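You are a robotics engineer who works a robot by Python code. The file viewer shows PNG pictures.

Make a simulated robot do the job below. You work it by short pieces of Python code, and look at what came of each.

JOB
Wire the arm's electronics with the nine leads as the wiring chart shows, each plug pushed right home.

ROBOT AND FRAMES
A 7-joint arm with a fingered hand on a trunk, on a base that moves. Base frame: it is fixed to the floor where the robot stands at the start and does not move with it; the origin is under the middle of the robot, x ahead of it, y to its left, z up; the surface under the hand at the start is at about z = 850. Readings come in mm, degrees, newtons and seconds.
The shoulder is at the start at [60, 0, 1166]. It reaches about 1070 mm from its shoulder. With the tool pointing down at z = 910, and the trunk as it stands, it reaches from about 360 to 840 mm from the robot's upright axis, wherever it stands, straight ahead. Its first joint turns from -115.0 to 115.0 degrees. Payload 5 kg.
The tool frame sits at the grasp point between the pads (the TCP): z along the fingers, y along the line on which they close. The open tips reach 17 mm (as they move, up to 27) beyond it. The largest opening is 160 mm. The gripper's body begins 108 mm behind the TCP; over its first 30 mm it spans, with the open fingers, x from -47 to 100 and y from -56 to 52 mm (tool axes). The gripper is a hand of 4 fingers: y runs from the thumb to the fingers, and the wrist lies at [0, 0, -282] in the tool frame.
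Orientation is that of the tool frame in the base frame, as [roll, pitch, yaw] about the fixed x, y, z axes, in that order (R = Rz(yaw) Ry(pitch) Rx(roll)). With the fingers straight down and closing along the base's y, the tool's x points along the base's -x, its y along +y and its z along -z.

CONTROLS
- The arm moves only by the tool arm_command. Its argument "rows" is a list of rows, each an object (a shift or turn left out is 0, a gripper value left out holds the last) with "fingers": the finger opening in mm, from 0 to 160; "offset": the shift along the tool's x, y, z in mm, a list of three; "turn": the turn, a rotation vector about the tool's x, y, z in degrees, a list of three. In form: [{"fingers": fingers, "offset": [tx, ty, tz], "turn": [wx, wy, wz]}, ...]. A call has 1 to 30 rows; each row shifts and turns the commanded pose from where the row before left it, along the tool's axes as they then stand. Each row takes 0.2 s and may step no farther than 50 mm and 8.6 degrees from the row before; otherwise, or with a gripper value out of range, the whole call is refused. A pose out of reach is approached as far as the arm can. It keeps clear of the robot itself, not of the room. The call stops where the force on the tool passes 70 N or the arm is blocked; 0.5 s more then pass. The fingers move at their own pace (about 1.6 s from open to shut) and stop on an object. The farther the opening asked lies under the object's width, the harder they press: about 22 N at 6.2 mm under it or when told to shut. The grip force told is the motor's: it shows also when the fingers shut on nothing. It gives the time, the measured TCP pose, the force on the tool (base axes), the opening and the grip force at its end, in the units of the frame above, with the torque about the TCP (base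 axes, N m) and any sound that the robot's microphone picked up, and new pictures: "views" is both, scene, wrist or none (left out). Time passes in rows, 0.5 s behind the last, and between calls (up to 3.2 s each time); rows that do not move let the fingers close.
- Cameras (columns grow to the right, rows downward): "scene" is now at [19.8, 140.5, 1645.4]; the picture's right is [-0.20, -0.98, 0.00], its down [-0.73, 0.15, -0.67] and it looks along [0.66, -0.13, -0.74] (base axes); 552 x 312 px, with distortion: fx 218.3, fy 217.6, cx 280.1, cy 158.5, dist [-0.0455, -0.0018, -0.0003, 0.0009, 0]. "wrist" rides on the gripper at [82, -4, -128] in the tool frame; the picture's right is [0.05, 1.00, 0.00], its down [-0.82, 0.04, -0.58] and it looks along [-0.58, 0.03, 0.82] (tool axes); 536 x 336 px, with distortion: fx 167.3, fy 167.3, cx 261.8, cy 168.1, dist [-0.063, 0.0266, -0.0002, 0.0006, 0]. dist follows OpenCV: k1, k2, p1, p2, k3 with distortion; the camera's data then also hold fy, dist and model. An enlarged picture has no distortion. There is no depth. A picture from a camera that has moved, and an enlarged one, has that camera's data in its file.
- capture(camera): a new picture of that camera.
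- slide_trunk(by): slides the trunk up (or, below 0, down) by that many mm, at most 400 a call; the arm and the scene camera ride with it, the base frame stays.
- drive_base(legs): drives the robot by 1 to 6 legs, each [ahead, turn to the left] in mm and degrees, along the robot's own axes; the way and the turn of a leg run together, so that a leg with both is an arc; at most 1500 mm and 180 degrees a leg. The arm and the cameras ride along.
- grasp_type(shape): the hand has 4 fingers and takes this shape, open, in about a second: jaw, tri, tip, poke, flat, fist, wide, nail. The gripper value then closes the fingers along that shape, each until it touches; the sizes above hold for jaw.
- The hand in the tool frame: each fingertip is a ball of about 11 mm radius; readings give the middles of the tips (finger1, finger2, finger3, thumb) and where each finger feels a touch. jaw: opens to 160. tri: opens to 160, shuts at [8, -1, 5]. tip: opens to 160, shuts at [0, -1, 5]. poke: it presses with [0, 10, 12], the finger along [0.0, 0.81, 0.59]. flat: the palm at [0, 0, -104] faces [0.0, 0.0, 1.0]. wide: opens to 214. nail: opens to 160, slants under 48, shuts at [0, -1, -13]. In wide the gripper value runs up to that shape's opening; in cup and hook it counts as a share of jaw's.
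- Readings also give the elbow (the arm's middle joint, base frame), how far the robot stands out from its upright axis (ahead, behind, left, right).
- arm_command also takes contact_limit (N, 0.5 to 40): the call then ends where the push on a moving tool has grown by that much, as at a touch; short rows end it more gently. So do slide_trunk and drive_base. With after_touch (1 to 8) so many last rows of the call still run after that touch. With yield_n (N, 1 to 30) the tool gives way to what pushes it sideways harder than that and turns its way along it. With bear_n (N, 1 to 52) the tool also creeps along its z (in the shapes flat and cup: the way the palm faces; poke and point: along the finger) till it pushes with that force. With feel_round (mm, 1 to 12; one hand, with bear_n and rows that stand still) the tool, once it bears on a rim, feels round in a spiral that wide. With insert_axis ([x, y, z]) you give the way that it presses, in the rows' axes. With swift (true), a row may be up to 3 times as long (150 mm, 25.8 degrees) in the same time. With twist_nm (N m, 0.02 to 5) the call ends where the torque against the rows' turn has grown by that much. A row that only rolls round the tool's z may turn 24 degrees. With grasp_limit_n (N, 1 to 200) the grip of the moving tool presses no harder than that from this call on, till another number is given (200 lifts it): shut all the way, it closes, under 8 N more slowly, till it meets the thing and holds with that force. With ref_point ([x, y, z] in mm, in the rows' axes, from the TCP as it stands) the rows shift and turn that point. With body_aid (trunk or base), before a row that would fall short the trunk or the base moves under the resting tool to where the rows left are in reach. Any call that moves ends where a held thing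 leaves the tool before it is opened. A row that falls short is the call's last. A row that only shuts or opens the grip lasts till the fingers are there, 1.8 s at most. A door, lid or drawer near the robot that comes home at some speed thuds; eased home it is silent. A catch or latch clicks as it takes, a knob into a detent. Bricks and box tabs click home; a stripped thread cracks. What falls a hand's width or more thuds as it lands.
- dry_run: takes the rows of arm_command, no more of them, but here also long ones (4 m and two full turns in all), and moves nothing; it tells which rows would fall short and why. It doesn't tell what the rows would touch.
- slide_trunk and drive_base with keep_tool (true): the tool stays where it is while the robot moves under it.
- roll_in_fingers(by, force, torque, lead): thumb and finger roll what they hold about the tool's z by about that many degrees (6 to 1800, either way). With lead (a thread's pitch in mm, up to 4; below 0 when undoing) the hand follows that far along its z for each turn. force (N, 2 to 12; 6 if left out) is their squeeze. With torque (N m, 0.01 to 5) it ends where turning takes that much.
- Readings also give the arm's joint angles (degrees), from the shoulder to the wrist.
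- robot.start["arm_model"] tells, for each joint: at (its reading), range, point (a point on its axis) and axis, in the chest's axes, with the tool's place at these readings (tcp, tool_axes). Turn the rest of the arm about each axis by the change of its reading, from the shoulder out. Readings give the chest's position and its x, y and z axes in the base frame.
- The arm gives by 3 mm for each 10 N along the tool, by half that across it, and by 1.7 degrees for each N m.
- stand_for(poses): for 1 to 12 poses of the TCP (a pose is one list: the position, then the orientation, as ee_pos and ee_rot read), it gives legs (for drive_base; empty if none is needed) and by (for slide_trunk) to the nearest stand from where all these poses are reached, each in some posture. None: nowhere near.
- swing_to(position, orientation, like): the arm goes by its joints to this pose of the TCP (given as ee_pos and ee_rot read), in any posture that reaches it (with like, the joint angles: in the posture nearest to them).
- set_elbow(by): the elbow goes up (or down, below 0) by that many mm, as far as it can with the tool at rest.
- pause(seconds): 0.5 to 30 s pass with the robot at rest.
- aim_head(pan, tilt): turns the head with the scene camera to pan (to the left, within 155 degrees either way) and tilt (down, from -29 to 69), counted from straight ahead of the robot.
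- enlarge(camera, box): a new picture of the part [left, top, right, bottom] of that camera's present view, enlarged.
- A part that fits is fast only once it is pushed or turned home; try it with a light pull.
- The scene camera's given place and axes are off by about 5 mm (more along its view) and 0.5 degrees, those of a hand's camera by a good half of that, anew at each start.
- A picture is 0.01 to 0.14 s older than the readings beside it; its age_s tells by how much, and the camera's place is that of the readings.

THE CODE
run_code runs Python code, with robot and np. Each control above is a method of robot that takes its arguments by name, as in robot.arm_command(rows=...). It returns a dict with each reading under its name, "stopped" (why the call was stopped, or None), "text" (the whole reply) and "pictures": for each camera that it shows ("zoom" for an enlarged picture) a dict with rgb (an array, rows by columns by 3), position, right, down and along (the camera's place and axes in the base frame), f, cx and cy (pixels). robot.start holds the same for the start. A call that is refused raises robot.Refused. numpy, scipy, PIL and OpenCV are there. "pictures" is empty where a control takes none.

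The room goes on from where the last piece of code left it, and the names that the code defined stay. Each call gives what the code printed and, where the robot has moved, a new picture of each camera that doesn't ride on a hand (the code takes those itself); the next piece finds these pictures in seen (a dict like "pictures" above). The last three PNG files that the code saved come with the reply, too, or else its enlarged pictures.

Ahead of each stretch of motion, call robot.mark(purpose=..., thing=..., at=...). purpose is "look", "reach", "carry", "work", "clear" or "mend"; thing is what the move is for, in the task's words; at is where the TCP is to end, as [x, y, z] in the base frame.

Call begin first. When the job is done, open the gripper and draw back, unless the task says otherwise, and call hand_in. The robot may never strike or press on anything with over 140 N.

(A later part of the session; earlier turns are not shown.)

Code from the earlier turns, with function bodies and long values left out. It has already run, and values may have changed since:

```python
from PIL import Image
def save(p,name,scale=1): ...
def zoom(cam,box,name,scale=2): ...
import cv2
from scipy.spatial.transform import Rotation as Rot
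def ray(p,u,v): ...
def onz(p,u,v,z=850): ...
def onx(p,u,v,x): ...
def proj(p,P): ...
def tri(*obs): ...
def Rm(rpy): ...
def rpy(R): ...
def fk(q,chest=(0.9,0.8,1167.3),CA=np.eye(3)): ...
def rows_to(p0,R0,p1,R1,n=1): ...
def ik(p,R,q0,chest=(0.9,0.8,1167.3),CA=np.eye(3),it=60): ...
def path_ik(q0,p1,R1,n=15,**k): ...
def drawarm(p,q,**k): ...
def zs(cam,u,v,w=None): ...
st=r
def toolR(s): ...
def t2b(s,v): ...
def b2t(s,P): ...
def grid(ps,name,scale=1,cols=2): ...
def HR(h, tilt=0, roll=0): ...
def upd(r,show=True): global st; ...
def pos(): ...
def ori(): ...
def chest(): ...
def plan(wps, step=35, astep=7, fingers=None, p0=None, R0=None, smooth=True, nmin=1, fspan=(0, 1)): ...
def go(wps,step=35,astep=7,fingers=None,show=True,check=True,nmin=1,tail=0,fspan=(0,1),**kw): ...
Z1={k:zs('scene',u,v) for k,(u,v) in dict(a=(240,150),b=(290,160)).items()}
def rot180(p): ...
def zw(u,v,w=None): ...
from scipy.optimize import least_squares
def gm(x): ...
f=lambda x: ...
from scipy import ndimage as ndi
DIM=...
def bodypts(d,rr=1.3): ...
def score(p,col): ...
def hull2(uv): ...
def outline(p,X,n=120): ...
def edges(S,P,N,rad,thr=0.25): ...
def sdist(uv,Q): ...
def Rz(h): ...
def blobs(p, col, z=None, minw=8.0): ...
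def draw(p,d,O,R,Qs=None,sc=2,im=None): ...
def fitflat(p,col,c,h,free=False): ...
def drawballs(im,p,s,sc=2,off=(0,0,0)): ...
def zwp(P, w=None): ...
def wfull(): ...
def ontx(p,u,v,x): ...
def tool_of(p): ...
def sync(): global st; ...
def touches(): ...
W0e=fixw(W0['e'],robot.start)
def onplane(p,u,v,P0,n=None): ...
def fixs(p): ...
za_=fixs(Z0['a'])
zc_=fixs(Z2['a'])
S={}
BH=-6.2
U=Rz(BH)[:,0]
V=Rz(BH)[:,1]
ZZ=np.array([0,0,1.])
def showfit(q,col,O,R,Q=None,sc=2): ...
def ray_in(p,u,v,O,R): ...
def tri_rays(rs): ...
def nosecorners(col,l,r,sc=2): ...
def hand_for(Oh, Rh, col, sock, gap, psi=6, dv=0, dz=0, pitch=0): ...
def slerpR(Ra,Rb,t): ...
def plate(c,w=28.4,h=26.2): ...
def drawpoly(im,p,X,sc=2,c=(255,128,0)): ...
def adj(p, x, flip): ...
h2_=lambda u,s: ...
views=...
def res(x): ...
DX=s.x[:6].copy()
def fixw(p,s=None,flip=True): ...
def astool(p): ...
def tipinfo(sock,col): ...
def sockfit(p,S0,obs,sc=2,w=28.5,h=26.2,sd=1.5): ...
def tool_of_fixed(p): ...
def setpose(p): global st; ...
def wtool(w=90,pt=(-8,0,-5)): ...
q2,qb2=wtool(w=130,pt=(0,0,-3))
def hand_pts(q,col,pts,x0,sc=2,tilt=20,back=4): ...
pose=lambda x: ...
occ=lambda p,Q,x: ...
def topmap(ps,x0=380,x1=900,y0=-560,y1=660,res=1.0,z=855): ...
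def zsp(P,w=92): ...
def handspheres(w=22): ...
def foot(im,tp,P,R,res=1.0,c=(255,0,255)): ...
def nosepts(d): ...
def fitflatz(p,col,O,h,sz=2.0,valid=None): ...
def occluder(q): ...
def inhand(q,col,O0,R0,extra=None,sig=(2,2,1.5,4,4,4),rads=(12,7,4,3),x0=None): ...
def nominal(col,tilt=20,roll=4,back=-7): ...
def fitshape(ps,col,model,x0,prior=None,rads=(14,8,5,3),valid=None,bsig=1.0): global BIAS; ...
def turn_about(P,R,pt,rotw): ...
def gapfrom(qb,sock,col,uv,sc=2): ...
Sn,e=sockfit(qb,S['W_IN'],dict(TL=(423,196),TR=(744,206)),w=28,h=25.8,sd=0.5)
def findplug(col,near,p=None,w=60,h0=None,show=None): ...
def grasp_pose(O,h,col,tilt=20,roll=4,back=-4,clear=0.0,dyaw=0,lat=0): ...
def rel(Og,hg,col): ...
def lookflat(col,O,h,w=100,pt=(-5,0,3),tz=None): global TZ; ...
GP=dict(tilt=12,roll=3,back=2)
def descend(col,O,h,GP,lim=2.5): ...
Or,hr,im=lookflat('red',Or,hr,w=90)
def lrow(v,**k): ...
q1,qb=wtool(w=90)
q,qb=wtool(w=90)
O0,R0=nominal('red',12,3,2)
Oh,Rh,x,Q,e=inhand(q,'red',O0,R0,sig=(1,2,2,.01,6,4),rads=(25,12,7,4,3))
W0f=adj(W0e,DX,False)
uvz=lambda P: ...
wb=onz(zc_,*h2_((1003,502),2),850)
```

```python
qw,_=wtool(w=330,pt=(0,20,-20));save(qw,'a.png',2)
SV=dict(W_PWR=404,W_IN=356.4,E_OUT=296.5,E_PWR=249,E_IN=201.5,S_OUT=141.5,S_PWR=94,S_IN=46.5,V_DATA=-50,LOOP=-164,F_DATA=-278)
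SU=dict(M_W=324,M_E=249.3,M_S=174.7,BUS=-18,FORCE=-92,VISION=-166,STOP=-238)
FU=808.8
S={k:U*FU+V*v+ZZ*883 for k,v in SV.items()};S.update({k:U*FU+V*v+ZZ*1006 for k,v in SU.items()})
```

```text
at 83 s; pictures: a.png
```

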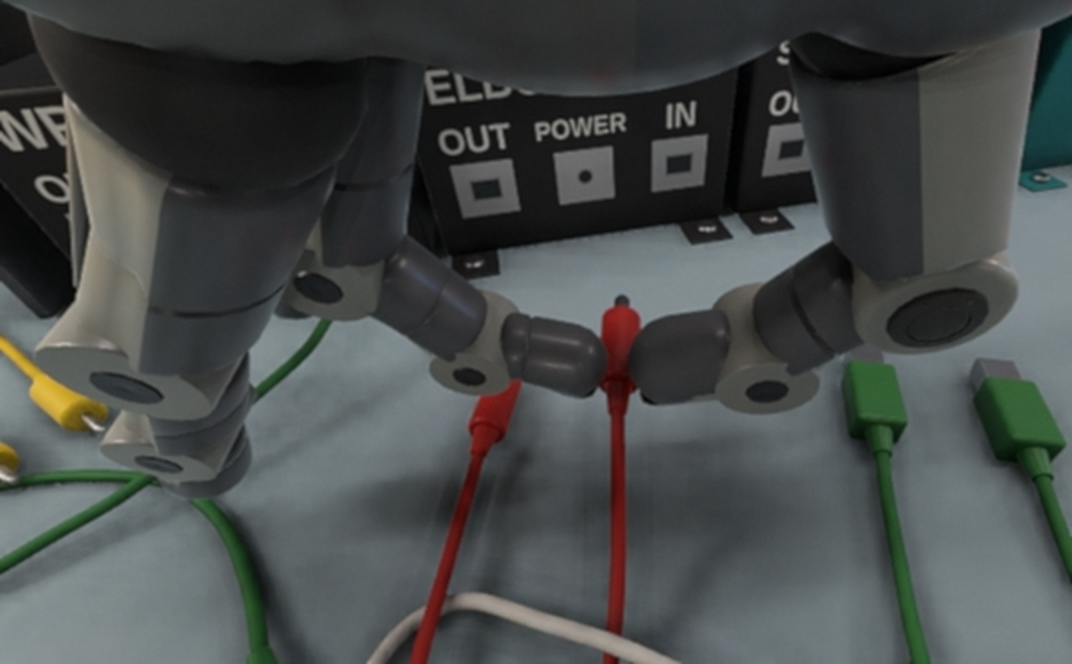

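```python
def tx(u,x): 
    o,d=ray(qw,*h2_(u,2));return o+d*(x-o[0])/d[0]
for n,u,x in[('fDIP',(470,376),11),('fPIP',(319,287),12),('tDIP',(767,391),13),('tPIP',(938,317),14),('FPIP',(127,386),42),('FDIP',(160,463),41)]: print(n,tx(u,x))
def handmodel(w=6,sq=True):
    o=(w-6)/2;segs={}
    segs['fin']=[((0,12+o,-12.3),10.5),((0,34+o,-19),10.5),((0,61+o*.9,-53),12),((0,28,-108),13)]
    segs['thumb']=[((0,-16.5-o,-14),12.5),((0,-37-o,-15),12.5),((0,-69-o*.9,-49),14.5),((0,-35,-108),16)]
    for n,x in(('F+',30),('F-',-30)):
        segs[n]=[((x,107,-2),10.5),((x,97,-22),10.5),((x,72,-57),12.5),((x,28,-108),14)] if sq else [((x,124,-14.5),10.5),((x,112,-31),10.5),((x,82,-62),12.5),((x,28,-108),14)]
    segs['palm']=[((-22,25,-133),26),((-22,-28,-133),26),((22,-28,-133),26),((22,25,-133),26)];segs['cam']=[((85,-4,-124),16),((85,-4,-140),16)]
    segs['wrist']=[((0,0,-170),42),((0,0,-282),45)]
    out={}
    for n,s_ in segs.items():
        P=[];
        for (a,ra),(b,rb) in zip(s_[:-1],s_[1:]):
            for t in np.linspace(0,1,6):P.append(np.r_[np.array(a)*(1-t)+np.array(b)*t,ra*(1-t)+rb*t])
        out[n]=np.array(P)
    return out
BOX=[((FU,FU+130),(v0,v1),(850,946.5)) for v0,v1 in[(331,478),(175,323),(20,168),(-100,0),(-214,-114),(-328,-228)]]+[((FU,FU+150),(-360,511),(966,973)),((FU+1,FU+150),(505,511),(850,970)),((FU-1,FU+150),(-360,-354),(850,970)),((FU,FU+130),(133,369),(973,1067)),((FU,FU+130),(-273,23),(973,1066))]
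SEATED=['W_IN']
def sdbox(P,b):
    lo=np.array([x[0] for x in b]);hi=np.array([x[1] for x in b]);q_=np.maximum(lo-P,P-hi);return np.linalg.norm(np.maximum(q_,0),axis=1)+np.minimum(q_.max(1),0)
def clearance(P,R,w=6,sq=True,skip=None):
    out={}
    for n,M in handmodel(w,sq).items():
        X=(P+M[:,:3]@R.T)@np.c_[U,V,ZZ];r_=M[:,3]
        d={'box':min((sdbox(X,b)-r_).min() for b in BOX),'tab':(X[:,2]-r_).min()-850}
        for k in SEATED:
            if k==skip: continue
            c=uvz(S[k]);rnd=k.endswith('PWR') or k in('LOOP','STOP') or k.startswith('M_')
            if rnd: db=sdbox(X,((FU-24.8,FU),(c[1]-.1,c[1]+.1),(c[2]-.1,c[2]+.1)));dd_=np.hypot(X[:,1]-c[1],X[:,2]-c[2])-6.2;da=(FU-27.8)-X[:,0];db=np.hypot(np.maximum(dd_,0),np.maximum(da,0))
            else: db=sdbox(X,((FU-27.5,FU),(c[1]-8,c[1]+8),(c[2]-6,c[2]+6)))
            d[k]=min((db-r_).min(),(sdbox(X,((FU-37,FU),(c[1]-.1,c[1]+.1),(c[2]-.1,c[2]+.1)))-3.5-r_).min())
        for k,v in d.items():
            if v<6: out[n+':'+k]=round(float(v),1)
    return out
DIM['red'].update(n=9.6,taper=1.8,cham=1.2)
def hand_round(Oh,Rh,col,sock,gap,psi=0,pitch=0,roll=0,dv=0,dz=0):
    # round plug: free roll; 'roll' is the hand's roll (finger side up), pitch>0 = nose down
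    ax=Rh[:,0];yy=np.array([0,1.,0]);yy=yy-ax*(yy@ax);yy/=np.linalg.norm(yy);Rq=np.c_[ax,yy,np.cross(ax,yy)]
    Rp=Rz(BH+psi)@Rot.from_euler('y',pitch,degrees=True).as_matrix()@Rot.from_euler('x',roll,degrees=True).as_matrix();R=Rp@Rq.T
    return np.array(sock)-U*gap+V*dv+ZZ*dz-R@(Oh+ax*DIM[col]['n']),R
for psi in(0,3,6):
  for pit in(0,-5):
    for roll in(-8,0):
        P,R=hand_round(Oh,Rh,'red',S['W_PWR'],-6,psi,pit,roll);print(psi,pit,roll,clearance(P,R))
```

```text
fDIP [ 11.    36.68 -15.59]
fPIP [ 12.    60.48 -50.19]
tDIP [ 13.   -40.65 -17.51]
tPIP [ 14.   -66.71 -50.46]
FPIP [ 42.    76.94 -58.47]
FDIP [ 41.    98.68 -21.95]
0 0 -8 {'thumb:W_IN': 0.2, 'F+:tab': 2.9, 'F-:box': -12.3}
0 0 0 {'thumb:W_IN': -4.8, 'F-:box': -12.7, 'palm:box': -3.7}
0 -5 -8 {'thumb:W_IN': -2.1, 'F+:tab': -2.4, 'F-:box': -12.3}
0 -5 0 {'thumb:W_IN': -6.6, 'F-:box': -11.9}
3 0 -8 {'thumb:W_IN': -0.8, 'F+:tab': 2.9, 'F-:box': -7.9}
3 0 0 {'thumb:W_IN': -5.9, 'F-:box': -7.6, 'palm:box': -5.6}
3 -5 -8 {'thumb:W_IN': -3.5, 'F+:tab': -2.4, 'F-:box': -8.9}
3 -5 0 {'thumb:W_IN': -8.4, 'F-:box': -7.4, 'palm:box': 5.1}
6 0 -8 {'thumb:W_IN': -1.4, 'F+:tab': 2.9, 'F-:box': -2.4, 'palm:box': 5.6}
6 0 0 {'thumb:W_IN': -6.5, 'F-:box': -2.3, 'palm:box': -7.4}
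6 -5 -8 {'thumb:W_IN': -4.3, 'F+:tab': -2.4, 'F-:box': -3.5}
6 -5 0 {'thumb:W_IN': -9.4, 'F-:box': -2.1, 'palm:box': 3.3}
at 83 s; pictures: none, as the robot has not moved
```

```python
def platefit(q,qb,S0,rads=(30,12,5),w=28.0,h=25.8):
    I=cv2.GaussianBlur(qb['rgb'].min(2).astype(np.float32),(0,0),0.8);I=np.log(I+25)
    valid=occluder(q);c=np.array(S0,float)
    t=np.linspace(-.42,.42,25);ts=np.linspace(-.1,.44,14)
    loc=np.array([(a*w,h/2) for a in t]+[(w/2,b*h) for b in ts]+[(-w/2,b*h) for b in ts]);nrm=np.array([(0,1)]*25+[(1,0)]*14+[(-1,0)]*14)
    X=lambda c,l:c+l[:,:1]*V+l[:,1:]*ZZ
    for it,rad in enumerate(rads):
        P=proj(qb,X(c,loc));T=proj(qb,X(c,loc+nrm[:,::-1]*0.5))-P;N=np.c_[T[:,1],-T[:,0]];N/=np.linalg.norm(N,axis=1)[:,None]
        N*=np.sign(((proj(qb,X(c,loc+nrm))-P)*N).sum(1))[:,None]
        if it==0:
            best=None;ok0=valid(q,P,0)
            for du in np.arange(-rad,rad+1,1.):
                for dv in np.arange(-rad,rad+1,1.):
                    A=P+[du,dv]-N*2;B=P+[du,dv]+N*2
                    g=np.nan_to_num(ndi.map_coordinates(I,[A[:,1],A[:,0]],order=0,cval=np.nan)-ndi.map_coordinates(I,[B[:,1],B[:,0]],order=0,cval=np.nan))
                    sc_=np.clip(g,-.3,.45).sum()
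                    if best is None or sc_>best[0]:best=(sc_,du,dv)
            Q=P+best[1:];ok=np.ones(len(P),bool)
        else:
            Q,ok=edges(I,P,N,rad,thr=0.35);ok&=valid(q,Q,0)
        f=lambda x:np.r_[((proj(qb,X(x,loc[ok]))-Q[ok])*N[ok]).sum(1),(x-S0)@U/0.08]
        s_=least_squares(f,c,loss='soft_l1',f_scale=0.7);c=s_.x
    return c,int(ok.sum()),float(np.median(np.abs(s_.fun)))
def tipinfo(sock,col):
    tip=t2b(st,Oh+Rh[:,0]*DIM[col]['n'])-sock;ax=ori()@Rh
    out=np.array([tip@U,tip@V,tip[2]]);F=st['contact_force']
    print('tip u,v,z',out.round(1),'yaw,pitch,roll',np.round([np.degrees(np.arctan2(ax[:,0]@V,ax[:,0]@U)),-np.degrees(np.arcsin(ax[2,0])),np.degrees(np.arcsin(ax[2,1]))],1),'F',np.round([np.dot(F,U),np.dot(F,V),F[2]],1));return out
def looksock(key,col,refit=True,name='a.png',sig=None,scale=2):
    global Oh,Rh,q,qb,Sn
    q,qb=wtool(w=90,pt=(-12,0,-7));Q=None
    if refit:
        sig=sig or ((.1,1,1.5,.01,4,3) if DIM[col]['round'] else (.1,1,1.5,2,4,3))
        Oh,Rh,x,Q,e=inhand(q,col,Oh,Rh,sig=sig,rads=(14,7,4,3));print('in-hand change',x.round(1),'e',round(e,2),'bias',round(BIAS,1))
    Sn,n,e=platefit(q,qb,S[key]);print('socket',uvz(Sn),n,round(e,2))
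    im=showfit(q,col,Oh,Rh,Q,sc=scale);drawpoly(im,qb,plate(Sn,28,25.8),sc=scale);Image.fromarray(im).save(name)
    return tipinfo(Sn,col)
AT=dict(psi=6.5,pitch=-2,roll=-5)
P1,R1=hand_round(Oh,Rh,'red',S['W_PWR'],15,**AT);print(P1,rpy(R1),clearance(P1,R1))
P0_,_=hand_round(Oh,Rh,'red',S['W_PWR'],45,dz=22,dv=-6,**AT)
r=go([(pos()*0.7+P0_*0.3+ZZ*22,slerpR(ori(),R1,0.3)),(P0_,R1),(P1-U*8,R1),(P1,R1)],step=22,astep=6,tail=3)
tp_=looksock('W_PWR','red')
```

```text
[800.27 317.55 878.7 ] [-174.97    8.61 -179.81] {'thumb:W_IN': 3.2}
| t=85.4 ee_pos=[799.3, 317.0, 879.5] ee_rot=[-175.2, 8.8, -179.9] contact_force=[0.5, -0.4, 0.1] moment=[0.02, 0.0, 0.01] gripper_width=4.7 finger_force=2.9 fingertips=[[29.4, 109.3, -3.2], [-0.2, 11.9, -12.3], [-29.4, 109.9, -4.0], [0.3, -15.9, -13.9]] joint angles=[-12.1, 58.5, 31.5, 72.2, -61.5, 65.7, -53.0]
    {'mean force': [0.15, 0.04, -0.13], 'touch': [None, [-2.9, 5.9, -1.6], None, [-1.5, -7.9, -2.2]], "joints allow a turn about the tool's z of": [300.0, -120.0]}
in-hand change [ 0.  -0.4  2.   0.  -6.  -0.6] e 0.27 bias 0.3
socket [808.8 404.3 882.9] 28 0.36
tip u,v,z [-16.2  -0.8   3.3] yaw,pitch,roll [ 6.6 -8.3 -7.7] F [ 0.5 -0.3  0.1]
at 86 s; pictures: scene, a.png
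```

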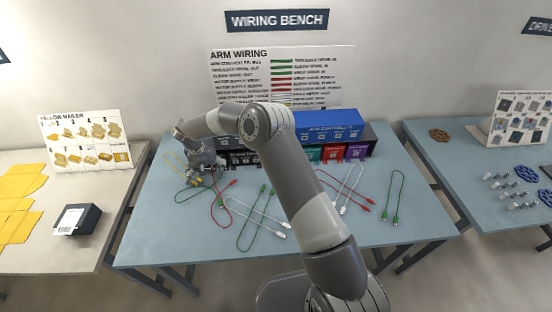

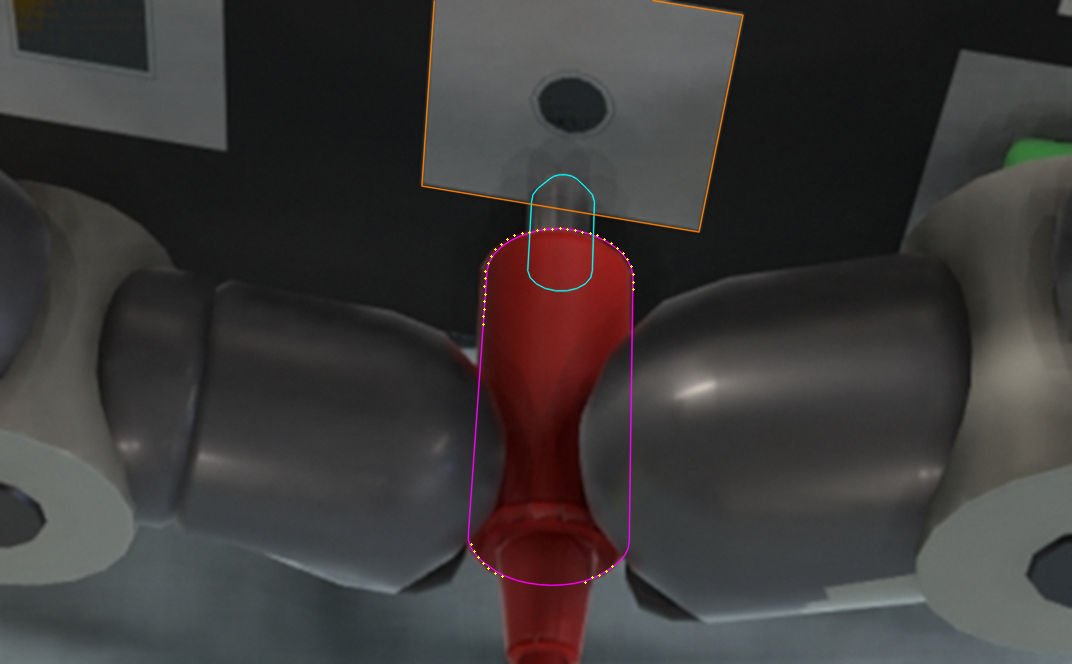

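```python
AT=dict(psi=6.5,pitch=-7.5,roll=-6)
print(clearance(*hand_round(Oh,Rh,'red',Sn,-6,**AT)))
P2,R2=hand_round(Oh,Rh,'red',Sn,5,dz=-0.5,dv=-0.4,**AT)
robot.mark(purpose='work',thing='red plug into WRIST DRIVE POWER',at=[float(v) for v in P2+U*14])
r=go([(P2-U*4,R2),(P2,R2)],step=3,tail=2,check=False)
tp_=looksock('W_PWR','red')
```

```text
{'thumb:W_IN': -6.4, 'F+:tab': 2.1, 'F-:box': -2.3, 'palm:box': 3.7}
| t=87.4 ee_pos=[810.8, 317.0, 876.8] ee_rot=[-173.6, 7.9, -179.8] contact_force=[-2.6, 0.9, 1.3] moment=[-0.05, -0.03, -0.08] gripper_width=4.7 finger_force=4.8 fingertips=[[30.3, 107.0, -2.7], [-0.2, 11.9, -12.3], [-29.1, 104.6, -1.2], [0.3, -15.9, -13.9]] joint angles=[-13.7, 60.9, 30.4, 67.2, -61.8, 69.5, -56.4]
    {'mean force': [-1.51, 0.31, 1.33], 'touch': [None, [-3.0, 5.1, -1.9], None, [-2.5, -8.0, -2.6]], "joints allow a turn about the tool's z of": [290.0, -110.0]}
in-hand change [-0.   0.2 -0.4  0.   1.2 -0. ] e 0.26 bias 0.5
socket [808.8 404.2 883.8] 52 0.2
tip u,v,z [-5.   1.1 -1.5] yaw,pitch,roll [ 6.6 -6.3 -9.1] F [-2.7  0.6  1.3]
at 88 s; pictures: scene, a.png
```

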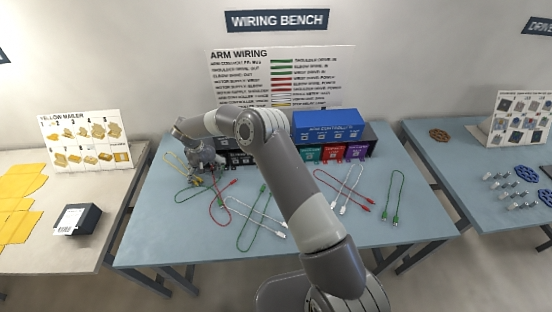

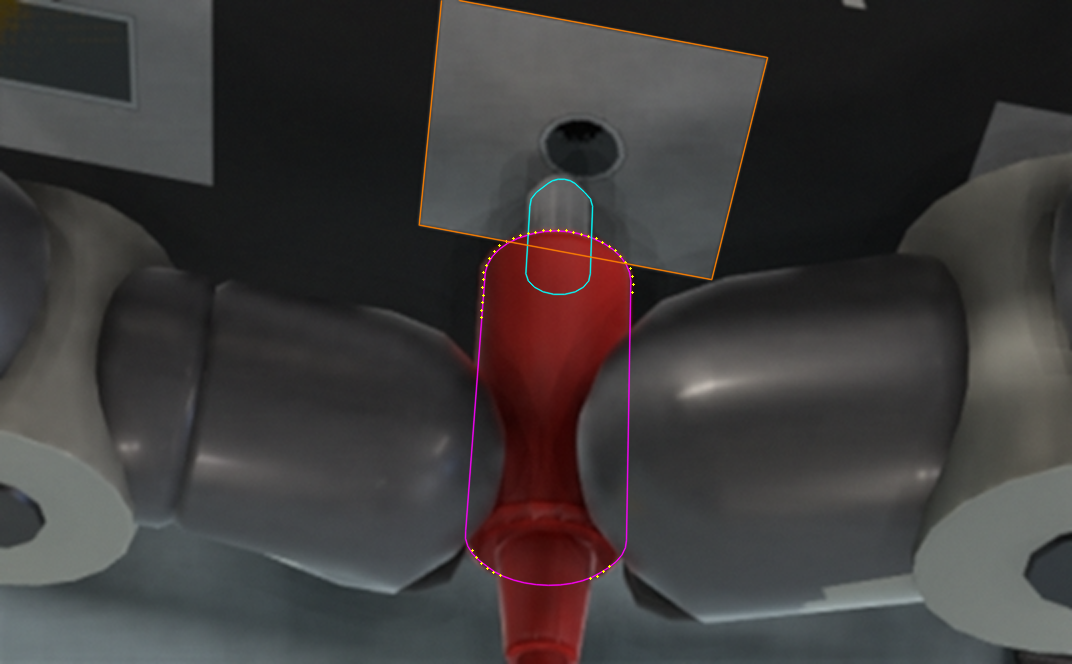

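```python
def handmodel(w=5,sq=True):
    o=(w-5)/2;segs={}
    segs['fin']=[((0,12+o,-12.3),10.3),((0,36+o,-16.5),10.3),((0,60.5+o*.9,-50),12),((0,28,-108),13)]
    segs['thumb']=[((0,-16.5-o,-14),12.2),((0,-40-o,-17.5),12.2),((0,-66.7-o*.9,-50.5),14.5),((0,-35,-108),16)]
    for n,x in(('F+',30),('F-',-30)):
        segs[n]=[((x,108,-3),10.3),((x,98.7,-22),10.3),((x,77,-58),12.5),((x,28,-108),14)] if sq else [((x,124,-14.5),10.3),((x,112,-31),10.3),((x,82,-62),12.5),((x,28,-108),14)]
    segs['palm']=[((-22,25,-133),26),((-22,-28,-133),26),((22,-28,-133),26),((22,25,-133),26)];segs['cam']=[((85,-4,-124),16),((85,-4,-140),16)]
    segs['wrist']=[((0,0,-170),42),((0,0,-282),45)]
    out={}
    for n,s_ in segs.items():
        P=[];
        for (a,ra),(b,rb) in zip(s_[:-1],s_[1:]):
            for t in np.linspace(0,1,6):P.append(np.r_[np.array(a)*(1-t)+np.array(b)*t,ra*(1-t)+rb*t])
        out[n]=np.array(P)
    return out
print('now',clearance(pos(),ori()))
res_=[]
for psi in(6,7,8,9):
  for pit in(-4,-2,0,2,4):
    for roll in(-8,-10,-12,-14):
        c=clearance(*hand_round(Oh,Rh,'red',Sn,-6,psi,pit,roll));res_.append((min(c.values()),psi,pit,roll,c))
for x in sorted(res_,key=lambda t:-t[0])[:6]:print(x)
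```

```text
now {'thumb:W_IN': -0.2, 'F+:tab': 2.7}
(-0.5, 8, -4, -8, {'thumb:W_IN': -0.5, 'F+:tab': 3.3, 'F-:box': -0.4, 'palm:box': 3.7})
(-0.5, 8, -4, -10, {'thumb:W_IN': 0.7, 'F+:tab': -0.5, 'F-:box': -0.1, 'F-:tab': 5.5})
(-0.5, 9, -4, -10, {'thumb:W_IN': 0.6, 'F+:tab': -0.5, 'F-:box': 0.8, 'F-:tab': 5.5})
(-0.6, 9, -4, -8, {'thumb:W_IN': -0.6, 'F+:tab': 3.3, 'F-:box': 0.5, 'palm:box': 3.3})
(-1.0, 7, -4, -10, {'thumb:W_IN': 0.9, 'F+:tab': -0.5, 'F-:box': -1.0, 'F-:tab': 5.5})
(-1.3, 7, -4, -8, {'thumb:W_IN': -0.3, 'F+:tab': 3.3, 'F-:box': -1.3, 'palm:box': 4.1})
at 88 s; pictures: none, as the robot has not moved
```

```python
AT=dict(psi=7.5,pitch=-3.5,roll=-9.5)
P2,R2=hand_round(Oh,Rh,'red',Sn,3.5,dz=-0.3,dv=-0.5,**AT)
r=go([(P2,R2)],step=2,astep=1.5,tail=2,check=False)
tp_=looksock('W_PWR','red')
```

```text
| t=89.0 ee_pos=[811.0, 315.2, 879.3] ee_rot=[-170.6, 4.9, -179.1] contact_force=[0.1, 0.2, 0.0] moment=[0.0, 0.0, 0.01] gripper_width=4.6 finger_force=3.3 fingertips=[[29.4, 108.8, -3.0], [-0.2, 11.9, -12.3], [-30.5, 109.9, -2.9], [0.3, -15.9, -13.9]] joint angles=[-16.2, 63.3, 28.8, 60.7, -62.2, 77.7, -63.0]
    {'mean force': [-0.26, 0.06, -0.3], 'touch': [None, [-1.9, 5.2, -1.8], None, [-1.6, -7.8, -3.0]], "joints allow a turn about the tool's z of": [290.0, -110.0]}
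in-hand change [-0.  -0.1 -0.1  0.   0.4  0.3] e 0.25 bias 0.5
socket [808.8 404.6 885.6] 53 0.0
tip u,v,z [-3.2 -1.  -1.3] yaw,pitch,roll [  7.3  -2.8 -12.3] F [0.1 0.2 0. ]
at 89 s; pictures: scene, a.png
```

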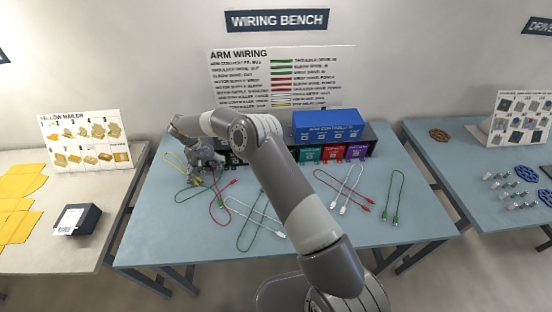

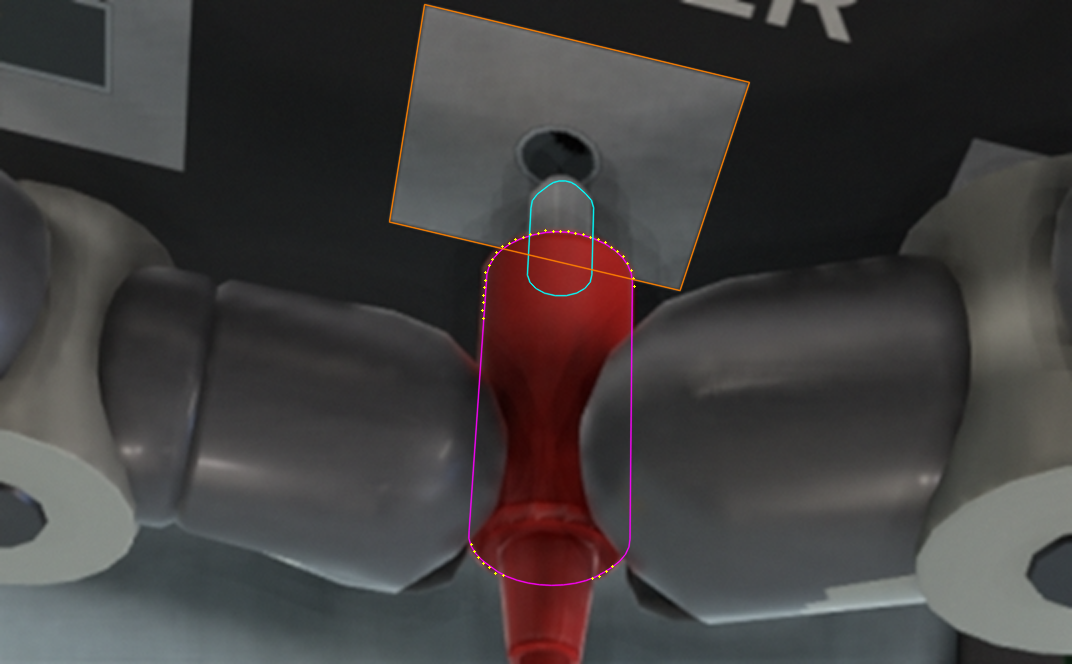

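```python
import inspect
def platefit(q,qb,S0,rads=(30,12,5,4),w=28.0,h=25.8,sd=0.5):
    I=cv2.GaussianBlur(qb['rgb'].min(2).astype(np.float32),(0,0),0.8);I=np.log(I+60)*1.6
    valid=occluder(q);c=np.array(S0,float)
    t=np.linspace(-.42,.42,25);ts=np.linspace(-.35,.44,18)
    loc=np.array([(a*w,h/2) for a in t]+[(w/2,b*h) for b in ts]+[(-w/2,b*h) for b in ts]);nrm=np.array([(0,1)]*25+[(1,0)]*18+[(-1,0)]*18)
    X=lambda c,l:c+l[:,:1]*V+l[:,1:]*ZZ
    for it,rad in enumerate(rads):
        P=proj(qb,X(c,loc));T=proj(qb,X(c,loc+nrm[:,::-1]*0.5))-P;N=np.c_[T[:,1],-T[:,0]];N/=np.linalg.norm(N,axis=1)[:,None]
        N*=np.sign(((proj(qb,X(c,loc+nrm))-P)*N).sum(1))[:,None]
        if it==0:
            best=None
            for du in np.arange(-rad,rad+1,1.):
                for dv in np.arange(-rad,rad+1,1.):
                    A=P+[du,dv]-N*2;B=P+[du,dv]+N*2
                    g=np.nan_to_num(ndi.map_coordinates(I,[A[:,1],A[:,0]],order=0,cval=np.nan)-ndi.map_coordinates(I,[B[:,1],B[:,0]],order=0,cval=np.nan))
                    sc_=np.clip(g,-.3,.45).sum()
                    if best is None or sc_>best[0]:best=(sc_,du,dv)
            Q=P+best[1:];ok=np.ones(len(P),bool)
        else:
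            Q,ok=edges(I,P,N,rad,thr=0.35);ok&=valid(q,Q,0)
        f=lambda x:np.r_[((proj(qb,X(x,loc[ok]))-Q[ok])*N[ok]).sum(1),(x-S0)@U/(sd if it>1 else 0.1)]
        s_=least_squares(f,c,loss='soft_l1',f_scale=0.7);c=s_.x
    return c,int(ok.sum()),float(np.median(np.abs(s_.fun)))
for sd in(0.05,0.5,10): print(sd,uvz(platefit(q,qb,S['W_PWR'],sd=sd)[0]))
print(uvz(platefit(astool(qb2),qb2,S['W_IN'],sd=10)[0]),uvz(platefit(q,adj(views[2][0],DX,True),S['W_IN'],sd=10)[0]))
```

```text
0.05 [808.8 404.6 885.6]
0.5 [808.8 404.6 885.6]
10 [808.8 404.6 885.6]
[808.8 357.  884.2] [808.8 355.3 884.5]
at 89 s; pictures: none, as the robot has not moved
```

```python
def edges(S_,P,N,rad,thr=0.25):
    t=np.arange(-rad-3,rad+3.01,0.5);Q=P[:,None]+N[:,None]*t[None,:,None]
    v=ndi.map_coordinates(S_,[Q[...,1],Q[...,0]],order=1,cval=np.nan)
    g=np.nan_to_num(-ndi.gaussian_filter1d(v,2.0,axis=1,order=1,mode='nearest'))
    pk=np.zeros_like(g,bool);pk[:,1:-1]=(g[:,1:-1]>=g[:,:-2])&(g[:,1:-1]>g[:,2:]);pk&=np.abs(t)<=rad
    k=np.argmax(np.where(pk,g,-1)*np.exp(-(t/rad)**2*0.5),1);i=np.arange(len(P));ok=pk[i,k]&(g[i,k]>thr/14);k=np.clip(k,1,len(t)-2)
    a,b,c=g[i,k-1],g[i,k],g[i,k+1];den=a-2*b+c;off=np.where(np.abs(den)>1e-9,0.5*(a-c)/np.where(np.abs(den)>1e-9,den,1),0)
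    return P+N*(t[k]+np.clip(off,-1,1)*0.5)[:,None],ok
for sd in(0.05,0.5,10): print(sd,*[uvz(x) if i==0 else x for i,x in enumerate(platefit(q,qb,S['W_PWR'],sd=sd))])
print(uvz(platefit(astool(qb2),qb2,S['W_IN'],sd=10)[0]),uvz(platefit(q,adj(views[2][0],DX,True),S['W_IN'],sd=10)[0]))
Oh,Rh,x,Q,e=inhand(q,'red',Oh,Rh,sig=(3,1,1.5,.01,4,3));print(Oh,x,e,BIAS)
```

```text
0.05 [808.8 404.6 885.6] 61 0.10032513040309053
0.5 [808.9 404.6 885.5] 61 0.05252514775311479
10 [809.  404.6 885.5] 61 0.04215195544272861
[808.8 357.  884.1] [809.  355.3 884.4]
[-22.71  -2.03  -2.56] [-0.8  -0.03  0.75 -0.    1.19  0.2 ] 0.2158519260787921 0.7155345643147308
at 89 s; pictures: none, as the robot has not moved
```

```python
p0=pos()
r=go([(p0+U*1.5+V*0.7+ZZ*1.1,None),(p0+U*10.5+V*1.4+ZZ*1.3,None)],step=1.2,contact_limit=3,check=False)
tp_=looksock('W_PWR','red',sig=(3,1,1.5,.01,4,3));print(clearance(pos(),ori()))
```

```text
| t=91.6 ee_pos=[821.9, 315.7, 879.9] ee_rot=[-170.5, 4.9, -179.0] contact_force=[-2.1, -0.3, 0.3] moment=[-0.02, -0.01, 0.01] gripper_width=4.5 finger_force=2.6 fingertips=[[29.7, 109.1, -3.1], [-0.2, 11.9, -12.3], [-29.8, 110.2, -3.1], [0.3, -15.9, -13.9]] joint angles=[-16.7, 64.8, 28.3, 57.3, -62.3, 79.3, -65.3]
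    {'touch': [None, [-5.1, 4.2, -2.1], [-42.0, 95.4, -26.0], [-6.5, -8.4, -1.0]], "joints allow a turn about the tool's z of": [290.0, -110.0]}
in-hand change [-4.5  0.3 -1.9  0.  -7.6  0.4] e 0.4 bias -0.6
socket [808.1 404.3 883.6] 50 0.1
tip u,v,z [ 1.7 -0.1 -0.8] yaw,pitch,roll [  9.4  -8.9 -12.3] F [-2.1 -0.5  0.3]
{'thumb:W_IN': 0.7, 'F+:tab': 1.0, 'F-:box': -2.4}
at 92 s; pictures: scene, a.png
```

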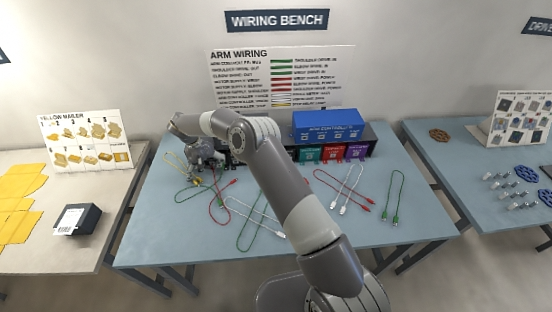

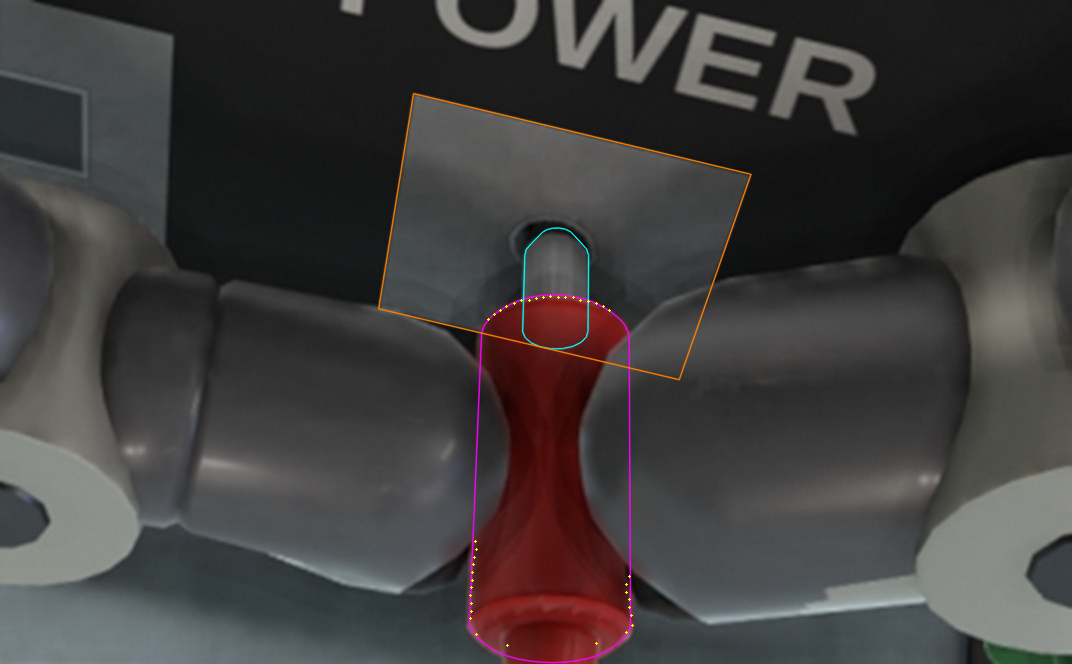

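```python
def inround(q,col,O0,R0,zax=-3.3,sz=0.15,rads=(14,7,4,3),sig=(6,2,4,.01,6,4)):
    # round plug: its axis passes the nails' front half at a known height in the tool frame
    B=bodypts(DIM[col]);sig=np.array(sig,float)
    pose=lambda x:(O0+R0@x[:3],R0@Rot.from_euler('xyz',x[3:],degrees=True).as_matrix())
    def prior(x):
        O,R=pose(x);z=O[2]+R[2,0]*(-5-O[0])/R[0,0];return np.r_[x/sig*0.7,(z-zax)/sz]
    x,Qs,e=fitshape([q],col,lambda x:B@pose(x)[1].T+pose(x)[0],np.zeros(6),prior=prior,rads=rads,valid=occluder(q))
    return (*pose(x),x,Qs[0],e)
for zax in(-1.5,-2.5,-3.5):
    O_,R_,x,Q,e=inround(q,'red',Oh,Rh,zax);tip=t2b(st,O_+R_[:,0]*9.6)-Sn;print(zax,O_,x,round(e,2),round(BIAS,2),uvz(tip))
Oh,Rh,x,Q,e=inround(q,'red',Oh,Rh,-2.5);tipinfo(Sn,'red')
res_=[]
for psi in(10,11,12,13):
  for pit in(-8,-6,-4):
    for roll in(-9,-11,-13):
        c=clearance(*hand_round(Oh,Rh,'red',Sn,-6,psi,pit,roll));c['F-:box']=c.get('F-:box',6)+2.4;res_.append((round(min(c.values()),1),psi,pit,roll,c))
for x in sorted(res_,key=lambda t:-t[0])[:8]:print(x)
```

```text
-1.5 [-17.03  -1.9   -2.27] [-0.97 -0.06  1.47 -0.    0.47  0.06] 0.42 -0.91 [ 0.5 -0.1  0.4]
-2.5 [-16.4   -1.94  -3.1 ] [-1.54 -0.12  2.34  0.    1.07  0.01] 0.45 -1.28 [-0.2 -0.1  1. ]
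-3.5 [-15.75  -1.86  -3.77] [-2.14 -0.07  3.07  0.    2.6   0.31] 0.44 -1.57 [-0.9  0.   1.4]
tip u,v,z [-0.2 -0.1  1. ] yaw,pitch,roll [  9.2  -7.9 -12.3] F [-2.1 -0.5  0.3]
(-2.6, 13, -8, -9, {'thumb:box': -0.5, 'thumb:W_IN': -1.3, 'F+:tab': 1.0, 'F-:box': -2.6, 'palm:box': 1.5})
(-2.8, 13, -8, -11, {'thumb:box': 0.2, 'thumb:W_IN': -0.0, 'F+:tab': -2.8, 'F-:box': -2.1, 'F-:tab': 2.7})
(-3.1, 12, -8, -11, {'thumb:box': 1.2, 'thumb:W_IN': 0.1, 'F+:tab': -2.8, 'F-:box': -3.1, 'F-:tab': 2.7})
(-3.5, 12, -8, -9, {'thumb:box': 0.6, 'thumb:W_IN': -1.1, 'F+:tab': 1.0, 'F-:box': -3.5000000000000004, 'palm:box': 1.8})
(-4.1, 11, -8, -11, {'thumb:box': 2.3, 'thumb:W_IN': 0.2, 'F+:tab': -2.8, 'F-:box': -4.1, 'F-:tab': 2.7})
(-4.4, 11, -8, -9, {'thumb:box': 1.6, 'thumb:W_IN': -1.0, 'F+:tab': 1.0, 'F-:box': -4.4, 'palm:box': 2.1})
(-4.8, 13, -6, -13, {'thumb:box': -1.1, 'thumb:W_IN': 2.1, 'F+:tab': -4.8, 'F-:box': -4.6, 'F-:tab': -1.3})
(-5.0, 10, -8, -11, {'thumb:box': 3.3, 'thumb:W_IN': 0.4, 'F+:tab': -2.8, 'F-:box': -5.0, 'F-:tab': 2.7})
at 92 s; pictures: none, as the robot has not moved
```

```python
robot.mark(purpose='mend',thing='red plug stuck at the mouth of WRIST DRIVE POWER',at=[float(v) for v in pos()+U*3])
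tipw=t2b(st,Oh+Rh[:,0]*9.6)
Pa,Ra=turn_about(pos(),ori(),tipw,[0,0,2.8]);Pa=Pa-ZZ*1.4-U*0.3
r=go([(Pa,Ra),(Pa+U*3.6,Ra)],step=0.8,astep=1,tail=1,check=False)
q,qb=wtool(w=90,pt=(-6,0,-7))
Oh,Rh,x,Q,e=inround(q,'red',Oh,Rh,-2.3);print(x,e,BIAS)
Sn,n,e=platefit(q,qb,S['W_PWR']);print(uvz(Sn));tipinfo(Sn,'red')
im=showfit(q,'red',Oh,Rh,Q);drawpoly(im,qb,plate(Sn,28,25.8));Image.fromarray(im).save('a.png')
save(zwp(Sn,w=30),'b.png',1.5)
```

```text
| t=93.6 ee_pos=[825.5, 314.2, 877.8] ee_rot=[-170.5, 5.0, -176.3] contact_force=[-1.8, -0.3, 1.1] moment=[-0.01, -0.04, 0.01] gripper_width=1.3 finger_force=2.2 fingertips=[[29.7, 109.1, -3.1], [-0.2, 7.7, -12.8], [-29.4, 110.7, -4.1], [0.7, -14.4, -13.5]] joint angles=[-16.4, 64.9, 28.5, 57.4, -62.5, 78.4, -67.6]
    {'touch': [None, [-3.1, -1.5, -8.1], [-42.5, 40.3, -98.7], [-4.9, -3.2, -6.9]], "joints allow a turn about the tool's z of": [290.0, -100.0]}
[ 1.32 -0.62 -0.27 -0.    0.16  1.63] 0.3564968559631681 -0.01451420625945881
[809.1 404.8 883.6]
tip u,v,z [ 4.8  0.4 -0.2] yaw,pitch,roll [ 13.5  -7.4 -12.7] F [-1.8 -0.5  1.1]
at 94 s; pictures: scene, a.png, b.png
```

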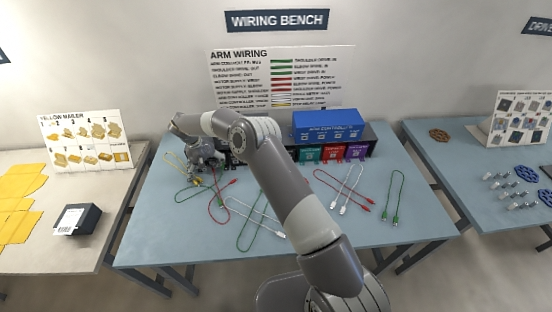

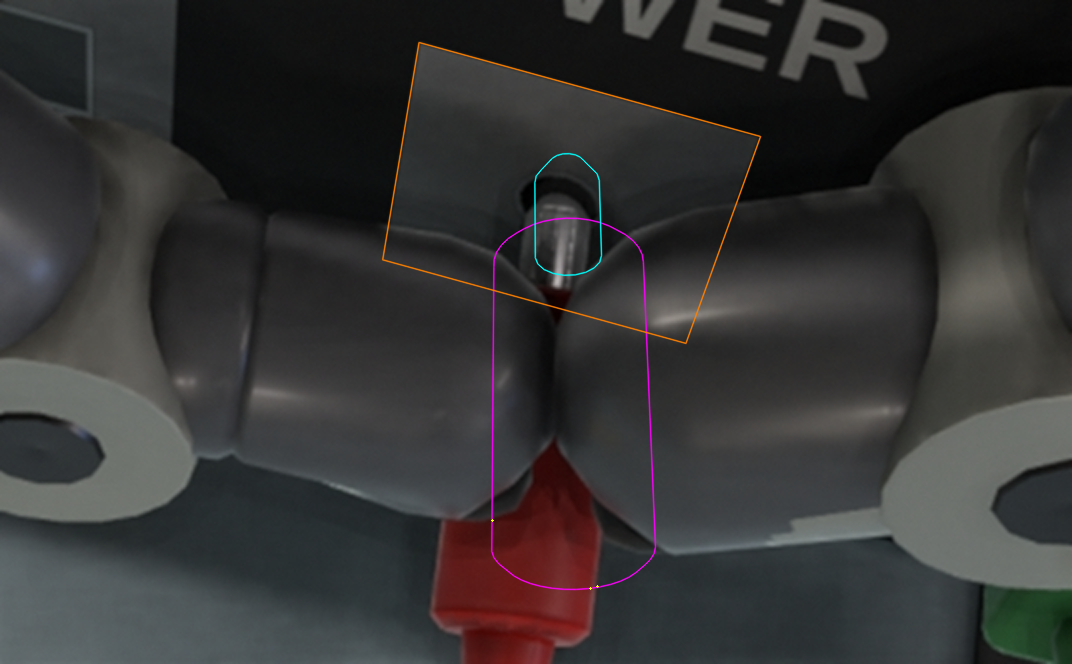

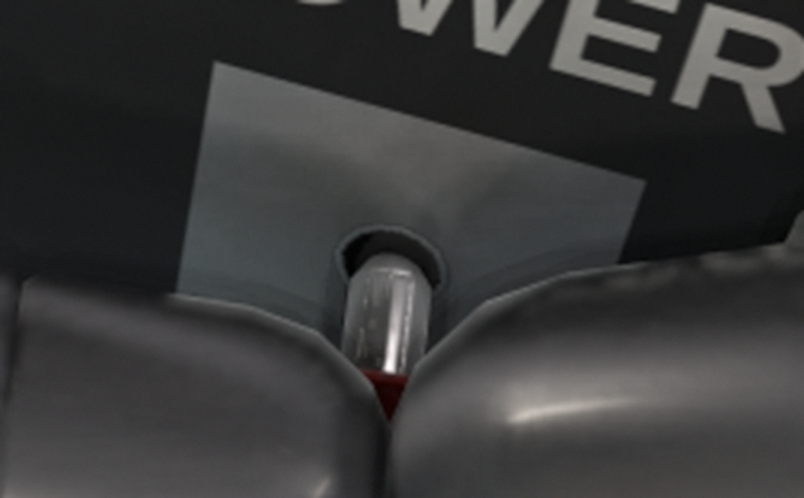

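```python
r=upd(robot.arm_command(rows=[dict()]))
q,qb=wtool(w=130,pt=(5,0,0))
r=go([(pos()-U*15+ZZ*4,None),(pos()-U*60+ZZ*22,HR(0,12,3))],step=12,tail=2,fingers=21)
wf=wfull()
m,tp=topmap([zsp([700,300,850],170)],480,880,0,600,0.7)
grid([q,wf],'a.png',1.5);Image.fromarray(m).save('b.png')
```

```text
| t=93.9 ee_pos=[825.5, 314.2, 877.9] ee_rot=[-170.5, 5.1, -176.3] contact_force=[-1.7, 0.2, 0.6] moment=[-0.02, -0.04, -0.01] gripper_width=1.3 finger_force=3.0 fingertips=[[29.7, 109.1, -3.1], [-0.2, 7.7, -12.8], [-29.4, 110.7, -4.1], [0.7, -14.4, -13.5]] joint angles=[-16.4, 64.9, 28.5, 57.5, -62.5, 78.3, -67.5]
    {'mean force': [-1.29, -0.06, 0.75], 'touch': [None, [-3.0, -0.7, -7.9], [-42.8, 40.8, -99.6], [-3.1, -2.4, -8.1]], "joints allow a turn about the tool's z of": [290.0, -100.0]}
| t=95.9 ee_pos=[766.0, 319.7, 900.2] ee_rot=[176.9, 11.8, 179.7] contact_force=[0.1, 0.7, -0.1] moment=[-0.01, 0.01, -0.02] gripper_width=21.3 finger_force=0.1 fingertips=[[29.9, 121.8, -11.7], [-0.1, 21.1, -11.2], [-29.7, 118.6, -9.8], [-0.4, -23.5, -14.2]] joint angles=[-4.7, 51.1, 36.9, 87.8, -60.1, 51.6, -43.2]
    {'mean force': [0.18, -0.27, -0.56], "joints allow a turn about the tool's z of": [300.0, -130.0]}
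at 96 s; pictures: scene, a.png, b.png
```

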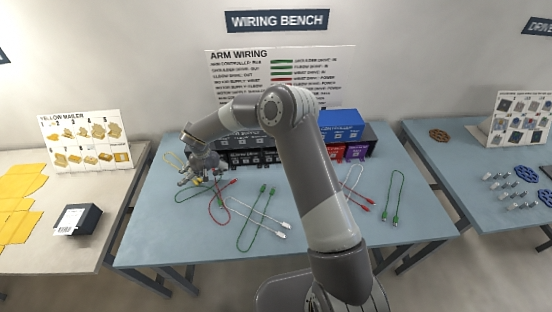

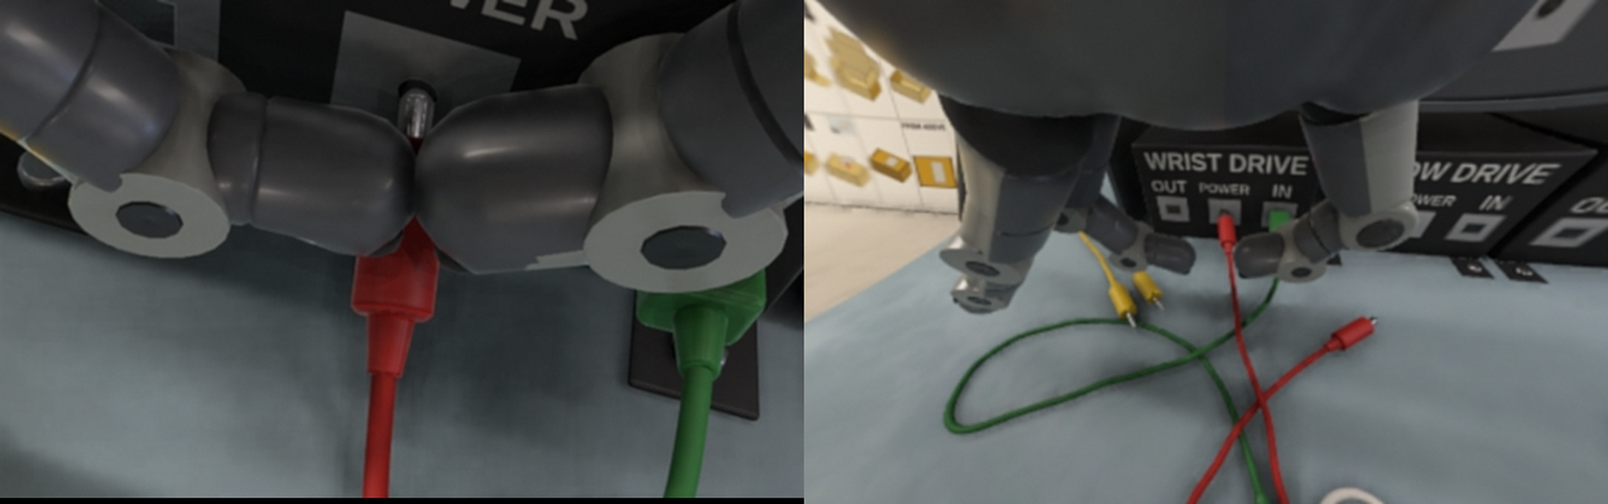

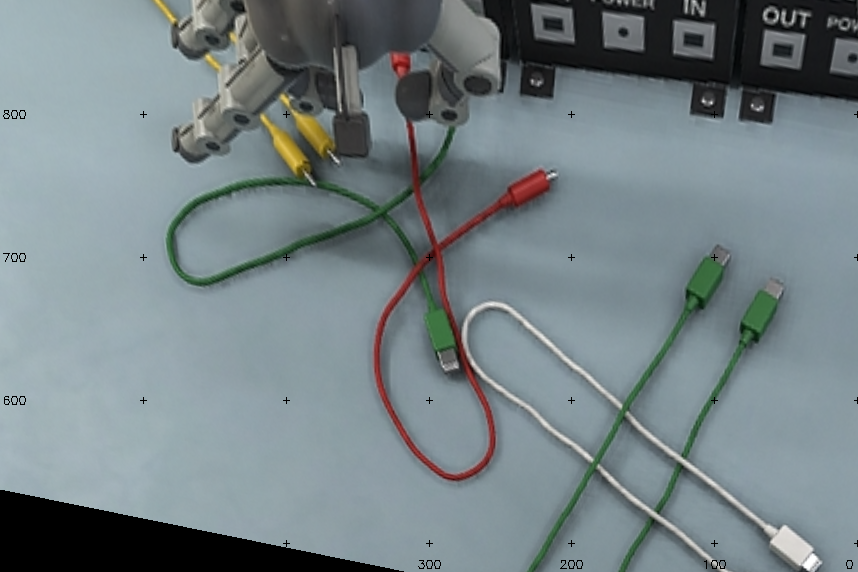

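```python
qa,qba=wtool(w=90,pt=tuple(b2t(st,S['W_PWR']-U*20-ZZ*5)))
Sn,n,e=platefit(qa,qba,S['W_PWR']);print(uvz(Sn),n,e)
def axisR(yaw,pitch,roll=0): return Rz(BH+yaw)@Rot.from_euler('y',pitch,degrees=True).as_matrix()@Rot.from_euler('x',roll,degrees=True).as_matrix()
def insock(qa,qba,col,Sn,x0,extra=()):
    # plug resting in the socket: nose axis passes the mouth; x = depth, dv, dz, yaw, pitch
    B=bodypts(DIM[col]);n_=DIM[col]['n']
    def pose(x):
        R=axisR(x[3],x[4]);return Sn+V*x[1]+ZZ*x[2]+R[:,0]*(x[0]-n_),R
    x,Qs,e=fitshape([qba]+list(extra),col,lambda x:B@pose(x)[1].T+pose(x)[0],x0,prior=lambda x:[x[1]/.5,x[2]/.3],rads=(20,10,5,3),valid=lambda p,Q,x:occluder(qa)(p,Q,x) if p is qba else np.ones(len(Q),bool))
    return (*pose(x),x,Qs[0],e)
Op,Rp,x,Q,e=insock(qa,qba,'red',Sn,[1.5,0,0,0,-20]);print(x,e,BIAS)
im=showfit(qba,'red',Op,Rp,Q);drawpoly(im,qba,plate(Sn,28,25.8));Image.fromarray(im).save('a.png')
```

```text
[808.  403.6 884.2] 61 0.11323411504092412
[-2.95  0.13  0.03 11.33 -3.22] 0.3809100418649223 1.7452783406697998
at 96 s; pictures: a.png
```

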